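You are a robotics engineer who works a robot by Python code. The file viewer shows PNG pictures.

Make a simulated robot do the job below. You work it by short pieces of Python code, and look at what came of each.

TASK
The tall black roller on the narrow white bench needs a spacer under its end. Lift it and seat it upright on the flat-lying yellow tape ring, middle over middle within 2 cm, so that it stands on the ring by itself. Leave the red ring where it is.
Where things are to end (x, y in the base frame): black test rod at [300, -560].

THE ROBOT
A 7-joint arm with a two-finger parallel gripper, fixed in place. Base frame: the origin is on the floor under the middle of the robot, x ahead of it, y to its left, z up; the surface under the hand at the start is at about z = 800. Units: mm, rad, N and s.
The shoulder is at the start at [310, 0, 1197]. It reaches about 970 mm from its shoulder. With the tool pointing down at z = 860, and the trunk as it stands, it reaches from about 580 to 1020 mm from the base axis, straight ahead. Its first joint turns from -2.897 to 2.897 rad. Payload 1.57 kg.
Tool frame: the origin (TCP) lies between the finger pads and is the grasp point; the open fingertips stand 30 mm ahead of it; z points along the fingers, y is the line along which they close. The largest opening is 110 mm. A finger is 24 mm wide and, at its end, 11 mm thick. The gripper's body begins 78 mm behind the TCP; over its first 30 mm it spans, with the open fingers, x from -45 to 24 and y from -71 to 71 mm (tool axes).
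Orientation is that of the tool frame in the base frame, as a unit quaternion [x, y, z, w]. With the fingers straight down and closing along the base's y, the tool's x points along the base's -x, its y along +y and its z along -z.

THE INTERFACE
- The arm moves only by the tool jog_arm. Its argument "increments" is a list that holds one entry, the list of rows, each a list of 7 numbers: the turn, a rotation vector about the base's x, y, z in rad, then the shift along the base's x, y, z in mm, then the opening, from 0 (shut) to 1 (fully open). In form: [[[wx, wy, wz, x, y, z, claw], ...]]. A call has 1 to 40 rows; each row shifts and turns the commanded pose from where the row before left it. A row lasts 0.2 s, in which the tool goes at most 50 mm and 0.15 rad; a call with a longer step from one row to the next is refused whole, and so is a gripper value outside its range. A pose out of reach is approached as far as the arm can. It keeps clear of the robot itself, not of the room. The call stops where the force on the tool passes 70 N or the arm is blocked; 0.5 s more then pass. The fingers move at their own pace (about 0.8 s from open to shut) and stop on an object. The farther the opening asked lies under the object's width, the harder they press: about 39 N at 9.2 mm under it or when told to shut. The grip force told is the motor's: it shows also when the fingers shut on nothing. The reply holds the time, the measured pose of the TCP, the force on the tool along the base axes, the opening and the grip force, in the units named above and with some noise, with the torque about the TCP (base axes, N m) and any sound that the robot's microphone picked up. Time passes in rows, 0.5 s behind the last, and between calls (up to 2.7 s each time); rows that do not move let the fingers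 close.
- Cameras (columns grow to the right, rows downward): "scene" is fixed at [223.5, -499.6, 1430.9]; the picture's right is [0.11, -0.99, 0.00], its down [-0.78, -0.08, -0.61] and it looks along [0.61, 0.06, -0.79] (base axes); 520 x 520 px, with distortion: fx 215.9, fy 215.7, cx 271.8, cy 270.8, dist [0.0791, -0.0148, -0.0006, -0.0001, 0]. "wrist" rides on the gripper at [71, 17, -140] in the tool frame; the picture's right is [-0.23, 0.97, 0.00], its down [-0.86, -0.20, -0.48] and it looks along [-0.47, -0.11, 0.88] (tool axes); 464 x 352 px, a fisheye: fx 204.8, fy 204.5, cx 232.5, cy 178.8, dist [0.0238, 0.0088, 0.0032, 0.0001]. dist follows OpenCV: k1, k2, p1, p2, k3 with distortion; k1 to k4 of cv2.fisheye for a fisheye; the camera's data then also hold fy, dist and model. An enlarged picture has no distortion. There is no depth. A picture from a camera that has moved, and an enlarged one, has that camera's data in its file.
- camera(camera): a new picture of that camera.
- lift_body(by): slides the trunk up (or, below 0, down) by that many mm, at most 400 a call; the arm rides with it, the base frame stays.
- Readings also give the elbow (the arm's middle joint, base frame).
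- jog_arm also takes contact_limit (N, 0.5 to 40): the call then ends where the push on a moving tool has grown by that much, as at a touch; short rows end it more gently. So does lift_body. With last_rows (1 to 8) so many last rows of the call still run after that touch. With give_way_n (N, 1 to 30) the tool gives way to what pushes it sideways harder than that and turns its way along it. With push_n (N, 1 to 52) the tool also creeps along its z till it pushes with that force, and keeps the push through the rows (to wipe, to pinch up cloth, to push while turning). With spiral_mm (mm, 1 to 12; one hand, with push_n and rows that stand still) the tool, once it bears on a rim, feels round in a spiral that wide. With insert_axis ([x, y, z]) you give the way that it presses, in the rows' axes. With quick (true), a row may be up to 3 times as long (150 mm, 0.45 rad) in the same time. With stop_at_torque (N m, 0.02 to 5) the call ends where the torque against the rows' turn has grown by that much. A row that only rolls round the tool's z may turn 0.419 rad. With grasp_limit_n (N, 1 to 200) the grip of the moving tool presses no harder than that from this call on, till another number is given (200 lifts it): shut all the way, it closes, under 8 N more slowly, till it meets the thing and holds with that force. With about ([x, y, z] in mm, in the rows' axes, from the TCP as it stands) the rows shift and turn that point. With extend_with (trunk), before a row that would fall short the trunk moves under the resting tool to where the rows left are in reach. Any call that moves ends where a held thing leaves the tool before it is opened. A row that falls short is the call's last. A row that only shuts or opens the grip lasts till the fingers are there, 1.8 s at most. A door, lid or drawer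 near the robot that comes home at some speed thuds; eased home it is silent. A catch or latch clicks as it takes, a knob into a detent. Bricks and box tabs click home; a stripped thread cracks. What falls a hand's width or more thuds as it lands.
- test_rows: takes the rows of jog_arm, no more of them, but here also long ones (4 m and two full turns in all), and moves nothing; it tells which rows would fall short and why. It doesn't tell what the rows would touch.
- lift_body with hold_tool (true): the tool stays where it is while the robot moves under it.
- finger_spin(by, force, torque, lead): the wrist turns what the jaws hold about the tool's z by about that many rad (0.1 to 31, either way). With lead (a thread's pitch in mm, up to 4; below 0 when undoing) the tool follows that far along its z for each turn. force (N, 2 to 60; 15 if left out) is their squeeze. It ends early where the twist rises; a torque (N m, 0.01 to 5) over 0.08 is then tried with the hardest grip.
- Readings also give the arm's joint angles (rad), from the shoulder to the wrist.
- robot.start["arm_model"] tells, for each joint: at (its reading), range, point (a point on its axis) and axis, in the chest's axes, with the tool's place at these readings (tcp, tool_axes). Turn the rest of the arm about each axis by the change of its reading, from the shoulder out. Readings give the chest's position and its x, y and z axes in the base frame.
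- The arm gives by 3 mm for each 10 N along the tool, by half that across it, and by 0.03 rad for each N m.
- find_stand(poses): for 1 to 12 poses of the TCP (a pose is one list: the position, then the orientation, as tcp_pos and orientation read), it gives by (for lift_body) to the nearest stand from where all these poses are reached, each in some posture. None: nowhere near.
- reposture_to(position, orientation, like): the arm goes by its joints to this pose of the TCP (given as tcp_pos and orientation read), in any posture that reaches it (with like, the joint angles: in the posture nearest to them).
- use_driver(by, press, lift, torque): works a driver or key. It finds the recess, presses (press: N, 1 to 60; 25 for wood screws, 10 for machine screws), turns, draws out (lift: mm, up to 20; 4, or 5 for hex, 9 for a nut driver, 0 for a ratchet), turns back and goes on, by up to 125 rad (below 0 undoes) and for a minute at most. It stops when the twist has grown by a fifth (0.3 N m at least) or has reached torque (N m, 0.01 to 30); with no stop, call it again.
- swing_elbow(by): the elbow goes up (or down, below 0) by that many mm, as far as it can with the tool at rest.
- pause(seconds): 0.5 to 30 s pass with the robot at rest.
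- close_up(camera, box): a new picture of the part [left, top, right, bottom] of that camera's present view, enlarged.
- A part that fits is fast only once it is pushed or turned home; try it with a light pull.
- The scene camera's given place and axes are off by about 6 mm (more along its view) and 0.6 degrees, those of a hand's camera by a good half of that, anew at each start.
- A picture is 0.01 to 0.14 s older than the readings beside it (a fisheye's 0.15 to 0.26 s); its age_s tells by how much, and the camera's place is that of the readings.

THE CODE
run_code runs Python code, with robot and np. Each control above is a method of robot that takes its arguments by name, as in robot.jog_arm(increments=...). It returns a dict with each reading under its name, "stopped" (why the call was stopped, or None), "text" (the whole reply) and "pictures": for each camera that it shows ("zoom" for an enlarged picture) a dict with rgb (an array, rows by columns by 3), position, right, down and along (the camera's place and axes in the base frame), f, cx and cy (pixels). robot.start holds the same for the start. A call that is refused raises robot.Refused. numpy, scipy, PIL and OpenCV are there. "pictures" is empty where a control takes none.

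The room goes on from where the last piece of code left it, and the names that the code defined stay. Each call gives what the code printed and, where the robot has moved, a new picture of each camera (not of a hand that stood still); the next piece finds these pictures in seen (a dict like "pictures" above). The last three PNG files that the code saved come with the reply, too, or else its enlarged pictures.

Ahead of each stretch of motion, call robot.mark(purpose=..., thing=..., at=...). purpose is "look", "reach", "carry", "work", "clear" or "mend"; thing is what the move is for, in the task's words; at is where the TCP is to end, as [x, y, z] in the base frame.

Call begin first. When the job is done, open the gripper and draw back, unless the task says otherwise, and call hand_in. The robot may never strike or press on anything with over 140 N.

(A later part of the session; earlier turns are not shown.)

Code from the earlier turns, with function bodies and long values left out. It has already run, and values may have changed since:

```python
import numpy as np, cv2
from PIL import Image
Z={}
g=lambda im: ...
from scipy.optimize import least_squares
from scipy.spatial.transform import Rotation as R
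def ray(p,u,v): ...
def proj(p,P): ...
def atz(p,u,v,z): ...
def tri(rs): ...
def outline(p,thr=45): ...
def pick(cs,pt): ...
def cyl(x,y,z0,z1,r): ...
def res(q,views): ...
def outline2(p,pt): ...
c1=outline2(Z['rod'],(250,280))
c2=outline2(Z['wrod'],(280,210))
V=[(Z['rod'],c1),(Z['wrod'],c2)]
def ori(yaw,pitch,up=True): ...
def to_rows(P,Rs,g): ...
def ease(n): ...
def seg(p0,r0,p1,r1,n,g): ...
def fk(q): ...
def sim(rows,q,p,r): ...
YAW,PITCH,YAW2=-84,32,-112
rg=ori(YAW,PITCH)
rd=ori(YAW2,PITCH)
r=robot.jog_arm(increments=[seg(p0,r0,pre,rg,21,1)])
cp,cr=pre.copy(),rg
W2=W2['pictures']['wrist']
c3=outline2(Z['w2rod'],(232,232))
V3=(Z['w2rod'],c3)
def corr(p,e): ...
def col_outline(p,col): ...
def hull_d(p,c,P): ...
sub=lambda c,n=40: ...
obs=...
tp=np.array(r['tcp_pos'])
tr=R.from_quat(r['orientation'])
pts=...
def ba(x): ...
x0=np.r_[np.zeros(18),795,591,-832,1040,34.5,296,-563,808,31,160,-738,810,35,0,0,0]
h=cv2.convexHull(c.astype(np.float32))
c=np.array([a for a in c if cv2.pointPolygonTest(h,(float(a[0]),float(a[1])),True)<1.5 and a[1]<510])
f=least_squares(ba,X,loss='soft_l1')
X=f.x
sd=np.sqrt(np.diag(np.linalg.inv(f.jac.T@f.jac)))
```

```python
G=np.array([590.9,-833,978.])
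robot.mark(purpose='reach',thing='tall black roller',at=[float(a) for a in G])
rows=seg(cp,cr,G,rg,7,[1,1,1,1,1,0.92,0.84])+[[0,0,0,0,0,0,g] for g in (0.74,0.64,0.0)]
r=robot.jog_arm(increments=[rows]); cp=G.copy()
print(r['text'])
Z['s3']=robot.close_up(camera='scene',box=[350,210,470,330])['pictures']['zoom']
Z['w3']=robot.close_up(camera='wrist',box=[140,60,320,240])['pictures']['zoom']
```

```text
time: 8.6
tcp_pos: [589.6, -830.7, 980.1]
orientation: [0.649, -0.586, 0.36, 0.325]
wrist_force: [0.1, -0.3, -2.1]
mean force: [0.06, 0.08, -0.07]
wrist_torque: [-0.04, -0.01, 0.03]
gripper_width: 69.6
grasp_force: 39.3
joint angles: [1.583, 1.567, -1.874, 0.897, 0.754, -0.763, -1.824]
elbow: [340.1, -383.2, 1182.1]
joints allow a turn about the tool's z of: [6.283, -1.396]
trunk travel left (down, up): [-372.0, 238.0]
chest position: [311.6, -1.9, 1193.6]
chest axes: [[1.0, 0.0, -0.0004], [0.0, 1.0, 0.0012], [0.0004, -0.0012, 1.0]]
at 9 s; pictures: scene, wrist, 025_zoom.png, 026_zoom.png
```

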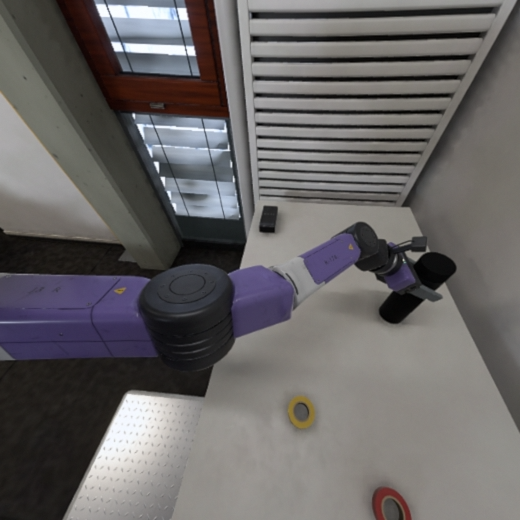

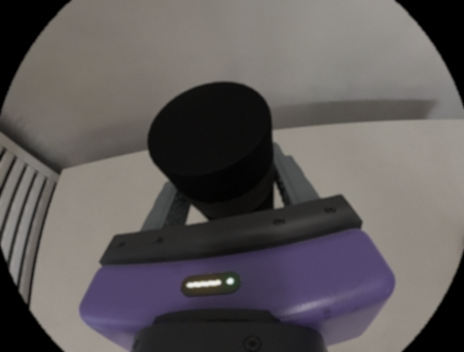

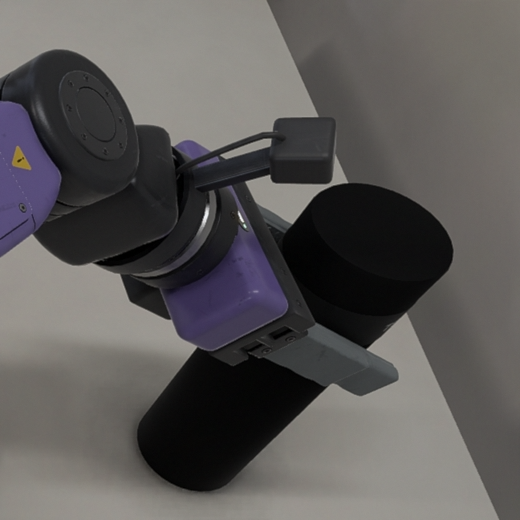

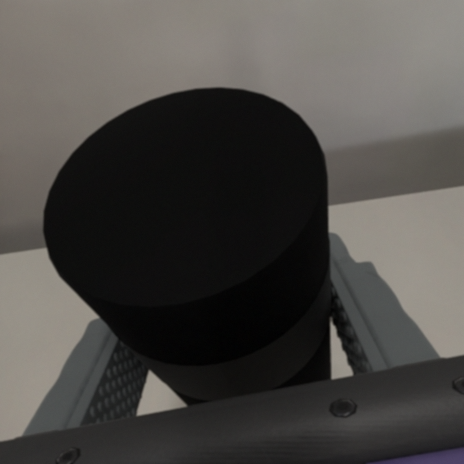

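```python
grasp_r=r
D=np.array([296,-557.5,999.]); H=D+[0,0,20]
n=18; s=ease(n)
t=np.linspace(0,1,400)[:,None]
B=[G,G+[0,0,95],H+[0,0,60],H]
cur=(1-t)**3*B[0]+3*(1-t)**2*t*B[1]+3*(1-t)*t**2*B[2]+t**3*B[3]
# first 12 mm straight up
cur=np.vstack([G,cur+np.array([0,0,12])*(1-t)])
L=np.r_[0,np.cumsum(np.linalg.norm(np.diff(cur,axis=0),axis=1))]
u=np.linspace(0,1,n+1); s=0.15*u+0.85*(3*u**2-2*u**3)
P=np.stack([np.interp(s*L[-1],L,cur[:,k]) for k in range(3)],1)
fr=np.linalg.norm(P[:,:2]-G[:2],axis=1)/np.linalg.norm(H[:2]-G[:2])
rows=to_rows(P,[ori(YAW+(YAW2-YAW)*a,PITCH) for a in fr],0)
print(P.round(), max(np.linalg.norm(w[3:6]) for w in rows))
tt=robot.test_rows(increments=[rows])['text']; print(tt)
if 'every row' in tt:
    robot.mark(purpose='carry',thing='tall black roller',at=[float(a) for a in D])
    r=robot.jog_arm(increments=[rows]); cp,cr=H.copy(),rd
    print(r['text'],rd.as_quat())
    Z['s4']=robot.close_up(camera='scene',box=[245,320,385,460])['pictures']['zoom']
    Z['w4']=robot.close_up(camera='wrist',box=[140,60,320,240])['pictures']['zoom']
```

```text
[[ 591. -833.  978.]
 [ 591. -833.  985.]
 [ 590. -832.  999.]
 [ 583. -825. 1015.]
 [ 568. -812. 1029.]
 [ 550. -794. 1040.]
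 [ 528. -774. 1048.]
 [ 504. -752. 1055.]
 [ 478. -728. 1059.]
 [ 452. -703. 1062.]
 [ 426. -679. 1063.]
 [ 400. -655. 1063.]
 [ 376. -632. 1061.]
 [ 353. -611. 1057.]
 [ 333. -592. 1052.]
 [ 316. -577. 1045.]
 [ 304. -565. 1036.]
 [ 297. -559. 1026.]
 [ 296. -558. 1019.]] 35.9140758138565
every row is in reach
time: 12.5
tcp_pos: [294.4, -553.9, 1022.7]
orientation: [-0.489, 0.726, -0.271, -0.4]
wrist_force: [-0.1, 0.9, -2.8]
wrist_torque: [0.01, 0.02, -0.01]
gripper_width: 69.6
grasp_force: 38.7
joint angles: [2.389, 1.791, -1.848, 2.286, 0.595, -1.585, -1.14]
elbow: [60.9, -281.9, 1268.6]
joints allow a turn about the tool's z of: [5.76, 0.0]
trunk travel left (down, up): [-372.0, 238.0]
chest position: [309.3, -0.7, 1195.9]
chest axes: [[1.0, 0.0, -0.0001], [0.0, 1.0, 0.0008], [0.0001, -0.0008, 1.0]] [-0.49  0.73 -0.27 -0.4 ]
at 13 s; pictures: scene, wrist, 030_zoom.png, 031_zoom.png
```

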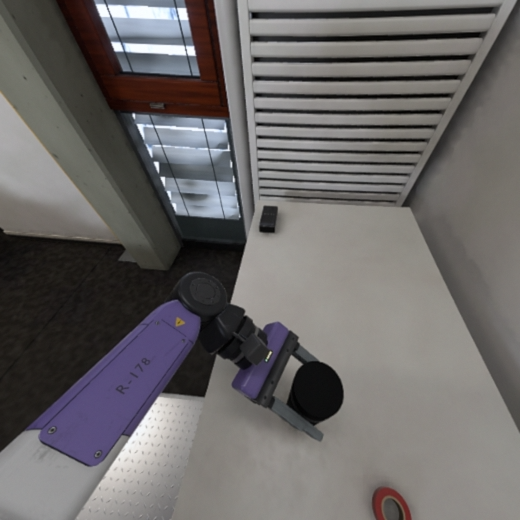

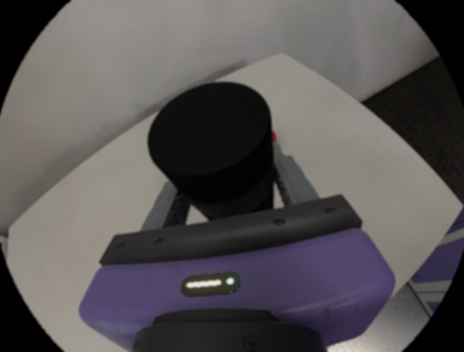

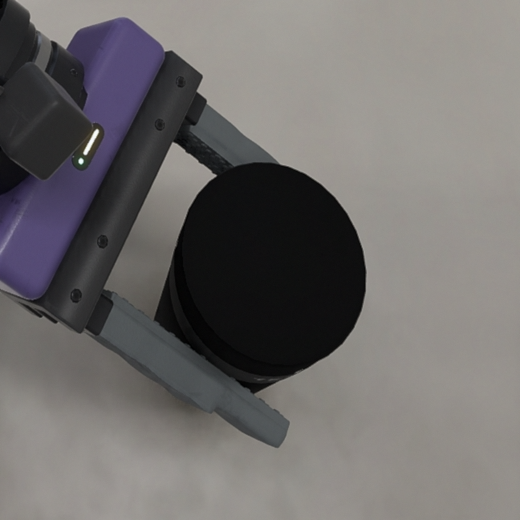

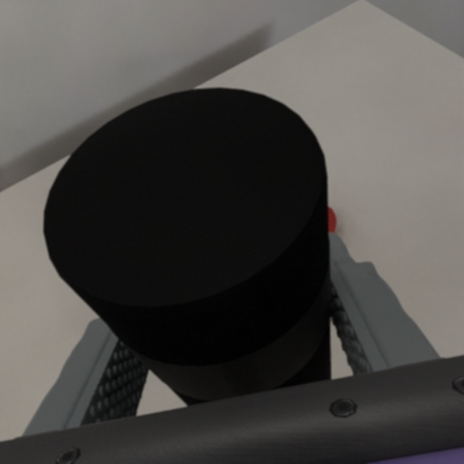

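```python
Z['s4']=robot.close_up(camera='scene',box=[268,348,358,438])['pictures']['zoom']
Wn=robot.camera(camera='wrist')['pictures']['wrist']; print(Wn['position'],Z['w4']['position'])
p=corr(Z['s4'],X[:6])
gp,gr=np.array(grasp_r['tcp_pos']),R.from_quat(grasp_r['orientation'])
hp,hr=np.array(r['tcp_pos']),R.from_quat(r['orientation'])
T=lambda P:hp+(hr*gr.inv()).apply(np.array(P)-gp)
print('pred bottom, top',T([X[19],X[20],X[18]]),T(X[19:22]))
c4=outline2(Z['s4'],(280,240))
Pp=T(cyl(X[19],X[20],X[18],X[21],X[22]))
ctr=proj(p,T(X[19:22]))[0]; ang=np.degrees(np.arctan2(*(c4-ctr).T[::-1]))
c4t=c4[((ang>-75)&(ang<40))|((ang>-165)&(ang<-135))]
f4=least_squares(lambda q:hull_d(p,c4t,cyl(q[0],q[1],q[2],q[2],X[22])[:120]),T(X[19:22]),loss='soft_l1'); print('seen top',f4.x,np.std(f4.fun))
im=cv2.resize(g(Z['s4']['rgb']) if callable(g) else Z['s4']['rgb'],(1040,1040))
for a in proj(p,Pp): cv2.circle(im,tuple(int(round(2*x+.5)) for x in a),1,(255,0,0),-1)
for a in proj(p,cyl(X[23],X[24],X[25],X[25],X[26])): cv2.circle(im,tuple(int(round(2*x+.5)) for x in a),1,(255,255,0),-1)
Image.fromarray(im).save('ov4.png')
```

```text
[ 307.3 -470.8 1156.8] [ 307.3 -470.8 1156.8]
pred bottom, top [ 295.25 -555.25  837.13] [ 294.35 -556.   1085.95]
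seen top [ 293.41 -554.47 1087.33] 0.3857059891911024
at 13 s; pictures: ov4.png
```

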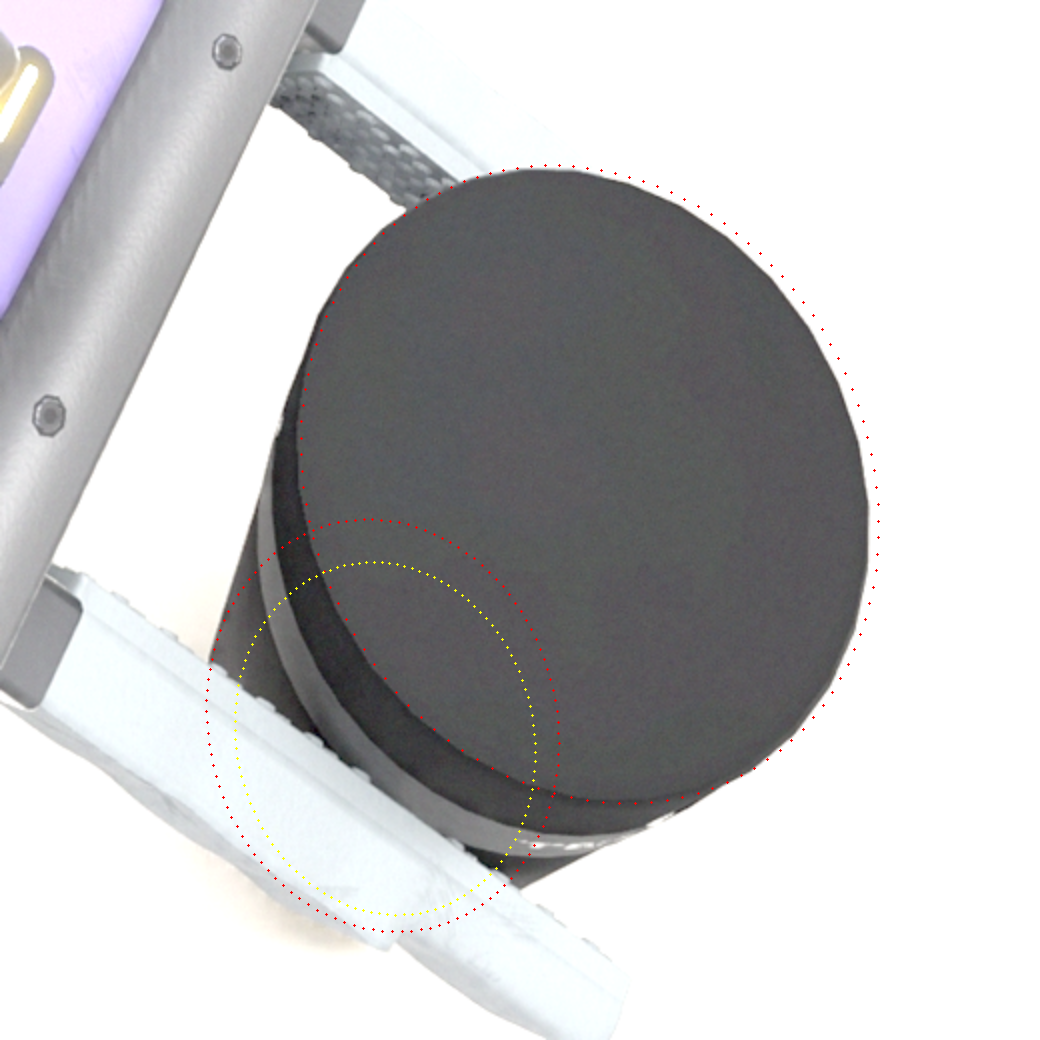

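```python
robot.mark(purpose='carry',thing='tall black roller',at=[296.0,-557.5,1000.0])
rows=[[0,0,0,0.6,-1.4,-5,0],[0,0,0,0.6,-1.4,-5,0],[0,0,0,0.3,-0.7,-4,0],[0,0,0,0,0,-3,0],[0,0,0,0,0,-2,0]]+[[0,0,0,0,0,-1,0]]*10
r=robot.jog_arm(increments=[rows],contact_limit=3.0)
print(r['text'])
Z['s5']=robot.close_up(camera='scene',box=[268,348,358,438])['pictures']['zoom']
Z['w5']=robot.close_up(camera='wrist',box=[140,60,320,240])['pictures']['zoom']
```

```text
time: 15.0
tcp_pos: [296.7, -558.6, 997.9]
orientation: [-0.489, 0.726, -0.271, -0.401]
wrist_force: [0.0, 0.2, -3.4]
wrist_torque: [0.01, 0.01, 0.03]
gripper_width: 69.6
grasp_force: 38.9
joint angles: [2.365, 1.751, -1.899, 2.257, 0.541, -1.58, -1.124]
elbow: [64.0, -290.9, 1252.5]
joints allow a turn about the tool's z of: [5.76, -0.175]
trunk travel left (down, up): [-372.0, 238.0]
chest position: [309.2, -0.7, 1195.8]
chest axes: [[1.0, 0.0, -0.0001], [0.0, 1.0, 0.0008], [0.0001, -0.0008, 1.0]]
stopped in row 10: the force on the tool changed by as much as was asked; the commanded pose now lies on the row's line, as far along as the tool got
at 15 s; pictures: scene, wrist, 036_zoom.png, 037_zoom.png
```

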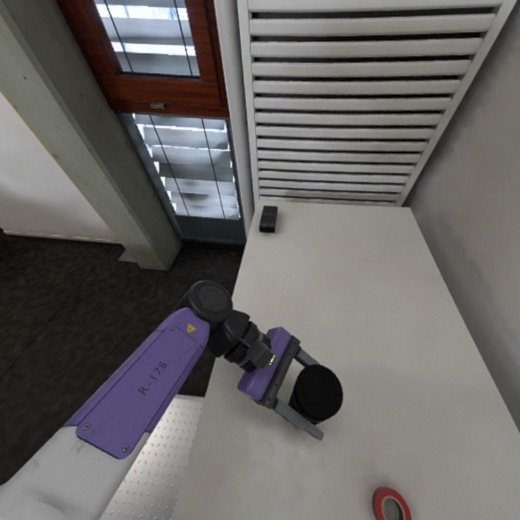

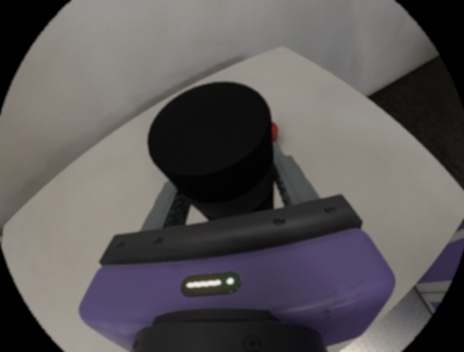

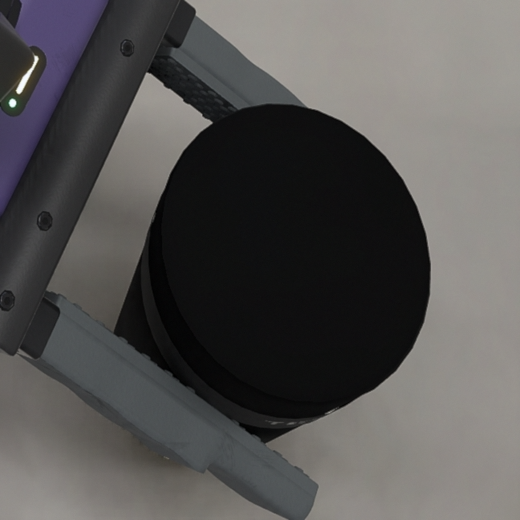

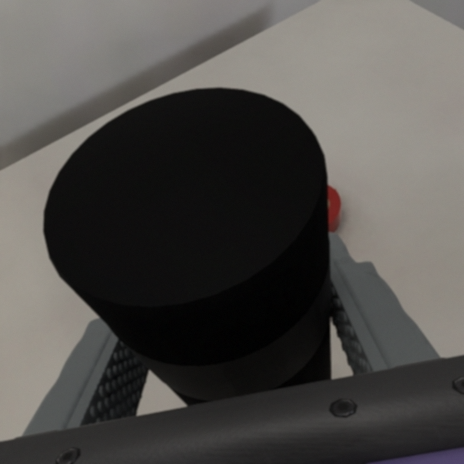

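```python
r=robot.jog_arm(increments=[[[0,0,0,0,0,-0.7,0],[0]*7,[0]*7]])
print(r['text'])
```

```text
time: 15.7
tcp_pos: [296.8, -558.5, 997.9]
orientation: [-0.489, 0.725, -0.272, -0.401]
wrist_force: [0.6, -0.9, -0.1]
mean force: [0.34, 0.28, 0.11]
wrist_torque: [-0.02, 0.04, -0.02]
gripper_width: 69.6
grasp_force: 38.8
joint angles: [2.365, 1.749, -1.901, 2.257, 0.541, -1.581, -1.124]
elbow: [63.4, -288.4, 1252.5]
joints allow a turn about the tool's z of: [5.76, -0.175]
trunk travel left (down, up): [-372.0, 238.0]
chest position: [309.2, -0.6, 1195.9]
chest axes: [[1.0, 0.0, -0.0001], [0.0, 1.0, 0.0007], [0.0001, -0.0007, 1.0]]
at 16 s; pictures: scene, wrist
```

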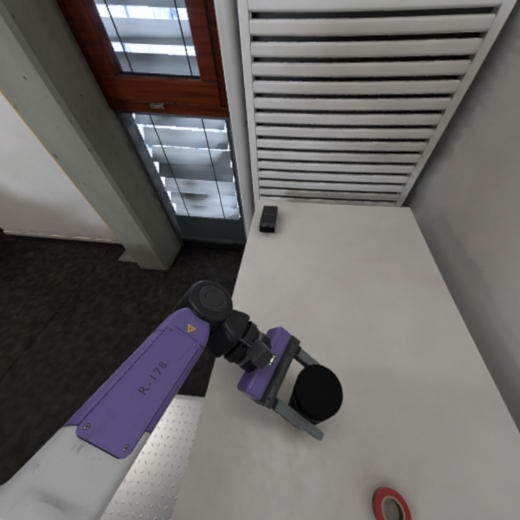

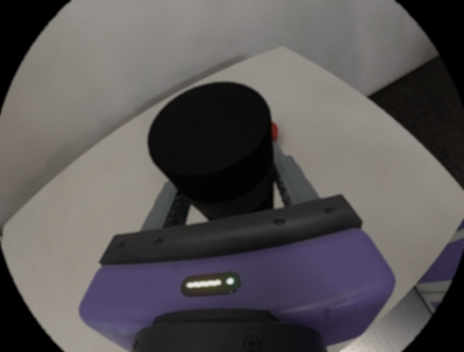

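```python
cp=np.array(r['tcp_pos']); az=rd.as_matrix()[:,2]
op=[[0,0,0,0,0,0,a] for a in (0.62,0.68,0.8,1.0,1.0)]
for dist in (135,125,115,105):
    E=cp-dist*az+[0,0,10]
    rows=op+seg(cp,rd,E,rd,7,1)
    tt=robot.test_rows(increments=[rows])['text']; print(dist,tt)
    if 'every row' in tt: break
if 'every row' in tt:
    robot.mark(purpose='clear',thing='tall black roller',at=[float(a) for a in E])
    r=robot.jog_arm(increments=[rows]); print(r['text'])
    Z['s6']=robot.close_up(camera='scene',box=[268,348,358,438])['pictures']['zoom']
    Z['w6']=robot.close_up(camera='wrist',box=[150,70,310,230])['pictures']['zoom']
    Z['w6b']=robot.close_up(camera='wrist',box=[210,155,286,231])['pictures']['zoom']
```

```text
135 every row is in reach
time: 19.6
tcp_pos: [339.9, -453.2, 1078.8]
orientation: [-0.489, 0.725, -0.271, -0.401]
wrist_force: [-0.3, 0.4, 0.0]
wrist_torque: [0.03, 0.02, 0.02]
gripper_width: 109.6
grasp_force: 0.1
joint angles: [2.314, 1.819, -1.644, 2.562, 0.819, -1.922, -1.005]
elbow: [87.8, -299.3, 1289.0]
joints allow a turn about the tool's z of: [4.014, 0.0]
trunk travel left (down, up): [-372.0, 238.0]
chest position: [310.5, -0.5, 1196.1]
chest axes: [[1.0, 0.0, -0.0001], [0.0, 1.0, 0.0006], [0.0001, -0.0006, 1.0]]
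at 20 s; pictures: scene, wrist, 043_zoom.png, 044_zoom.png, 045_zoom.png
```

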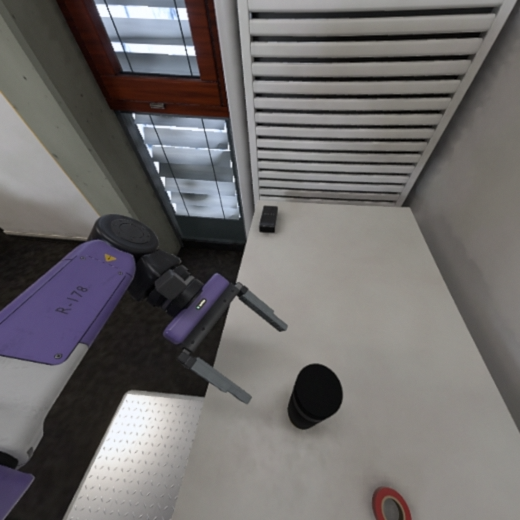

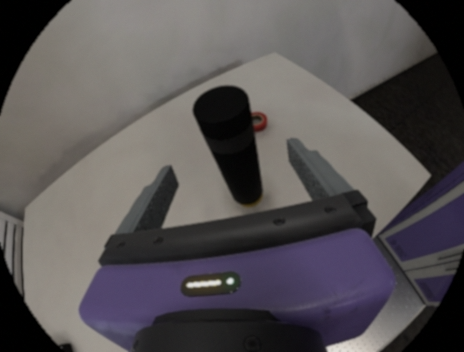

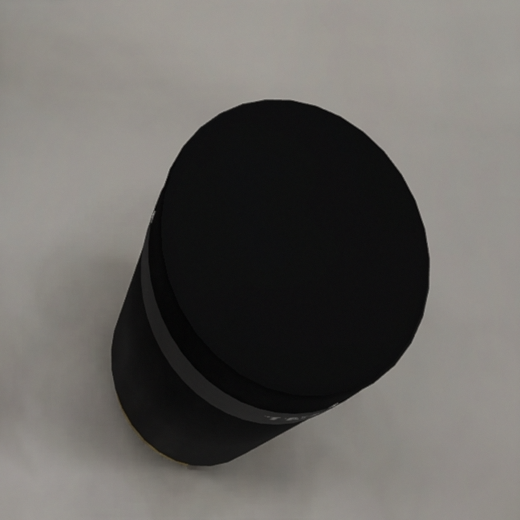

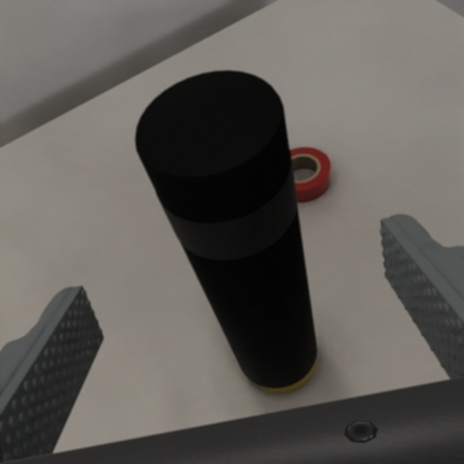

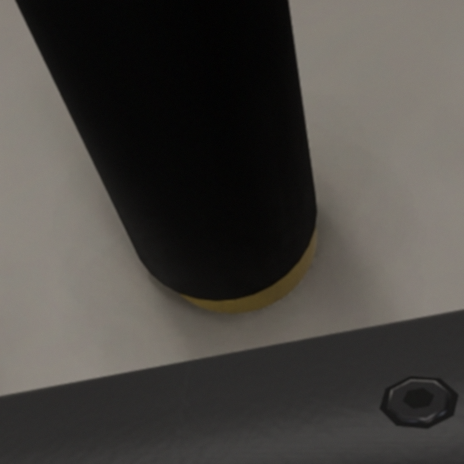

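```python
Z['s7']=robot.close_up(camera='scene',box=[268,348,358,438])['pictures']['zoom']
for k in ('s6','s7'):
    p=corr(Z[k],X[:6]); c=sub(outline2(Z[k],(280,240)),150)
    f=least_squares(lambda q:hull_d(p,c,cyl(q[0],q[1],q[2],q[2]+X[21]-X[18],X[22])),[297,-560,813],loss='soft_l1')
    print(k,f.x,np.median(abs(f.fun)),'off ring',np.linalg.norm(f.x[:2]-X[23:25]))
pr=robot.close_up(camera='scene',box=[350,432,438,520])['pictures']['zoom']
print('red px shift',col_outline(pr,'r').min(0)-col_outline(Z['red'],'r').min(0))
```

```text
s6 [ 297.07 -559.37  813.77] 0.42233269477691593 off ring 2.2411272125597876
s7 [ 297.03 -559.34  813.91] 0.41350897971776135 off ring 2.182922956731316
red px shift [0. 0.]
at 20 s; pictures: 047_zoom.png, 048_zoom.png
```

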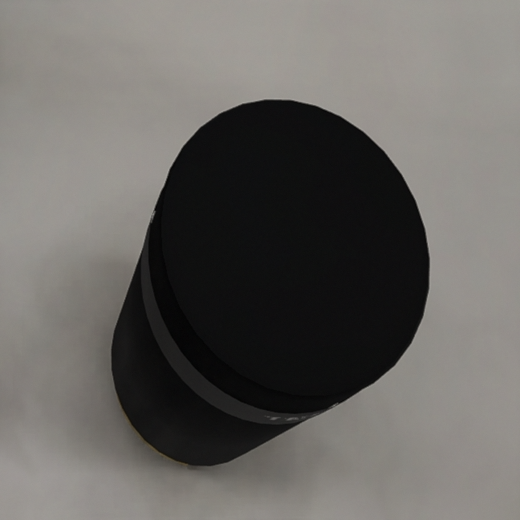

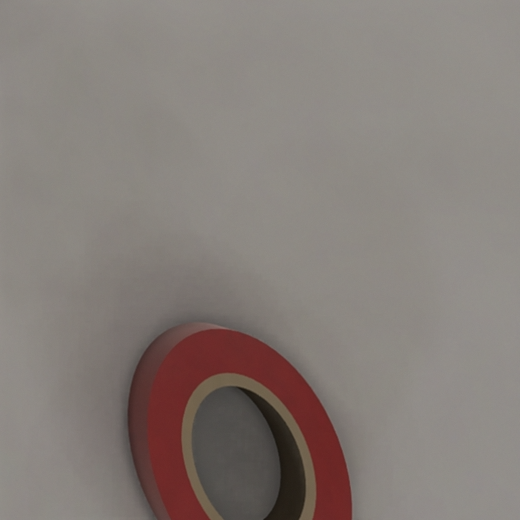

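Request:
hand_in()

```text
Handed in.
```

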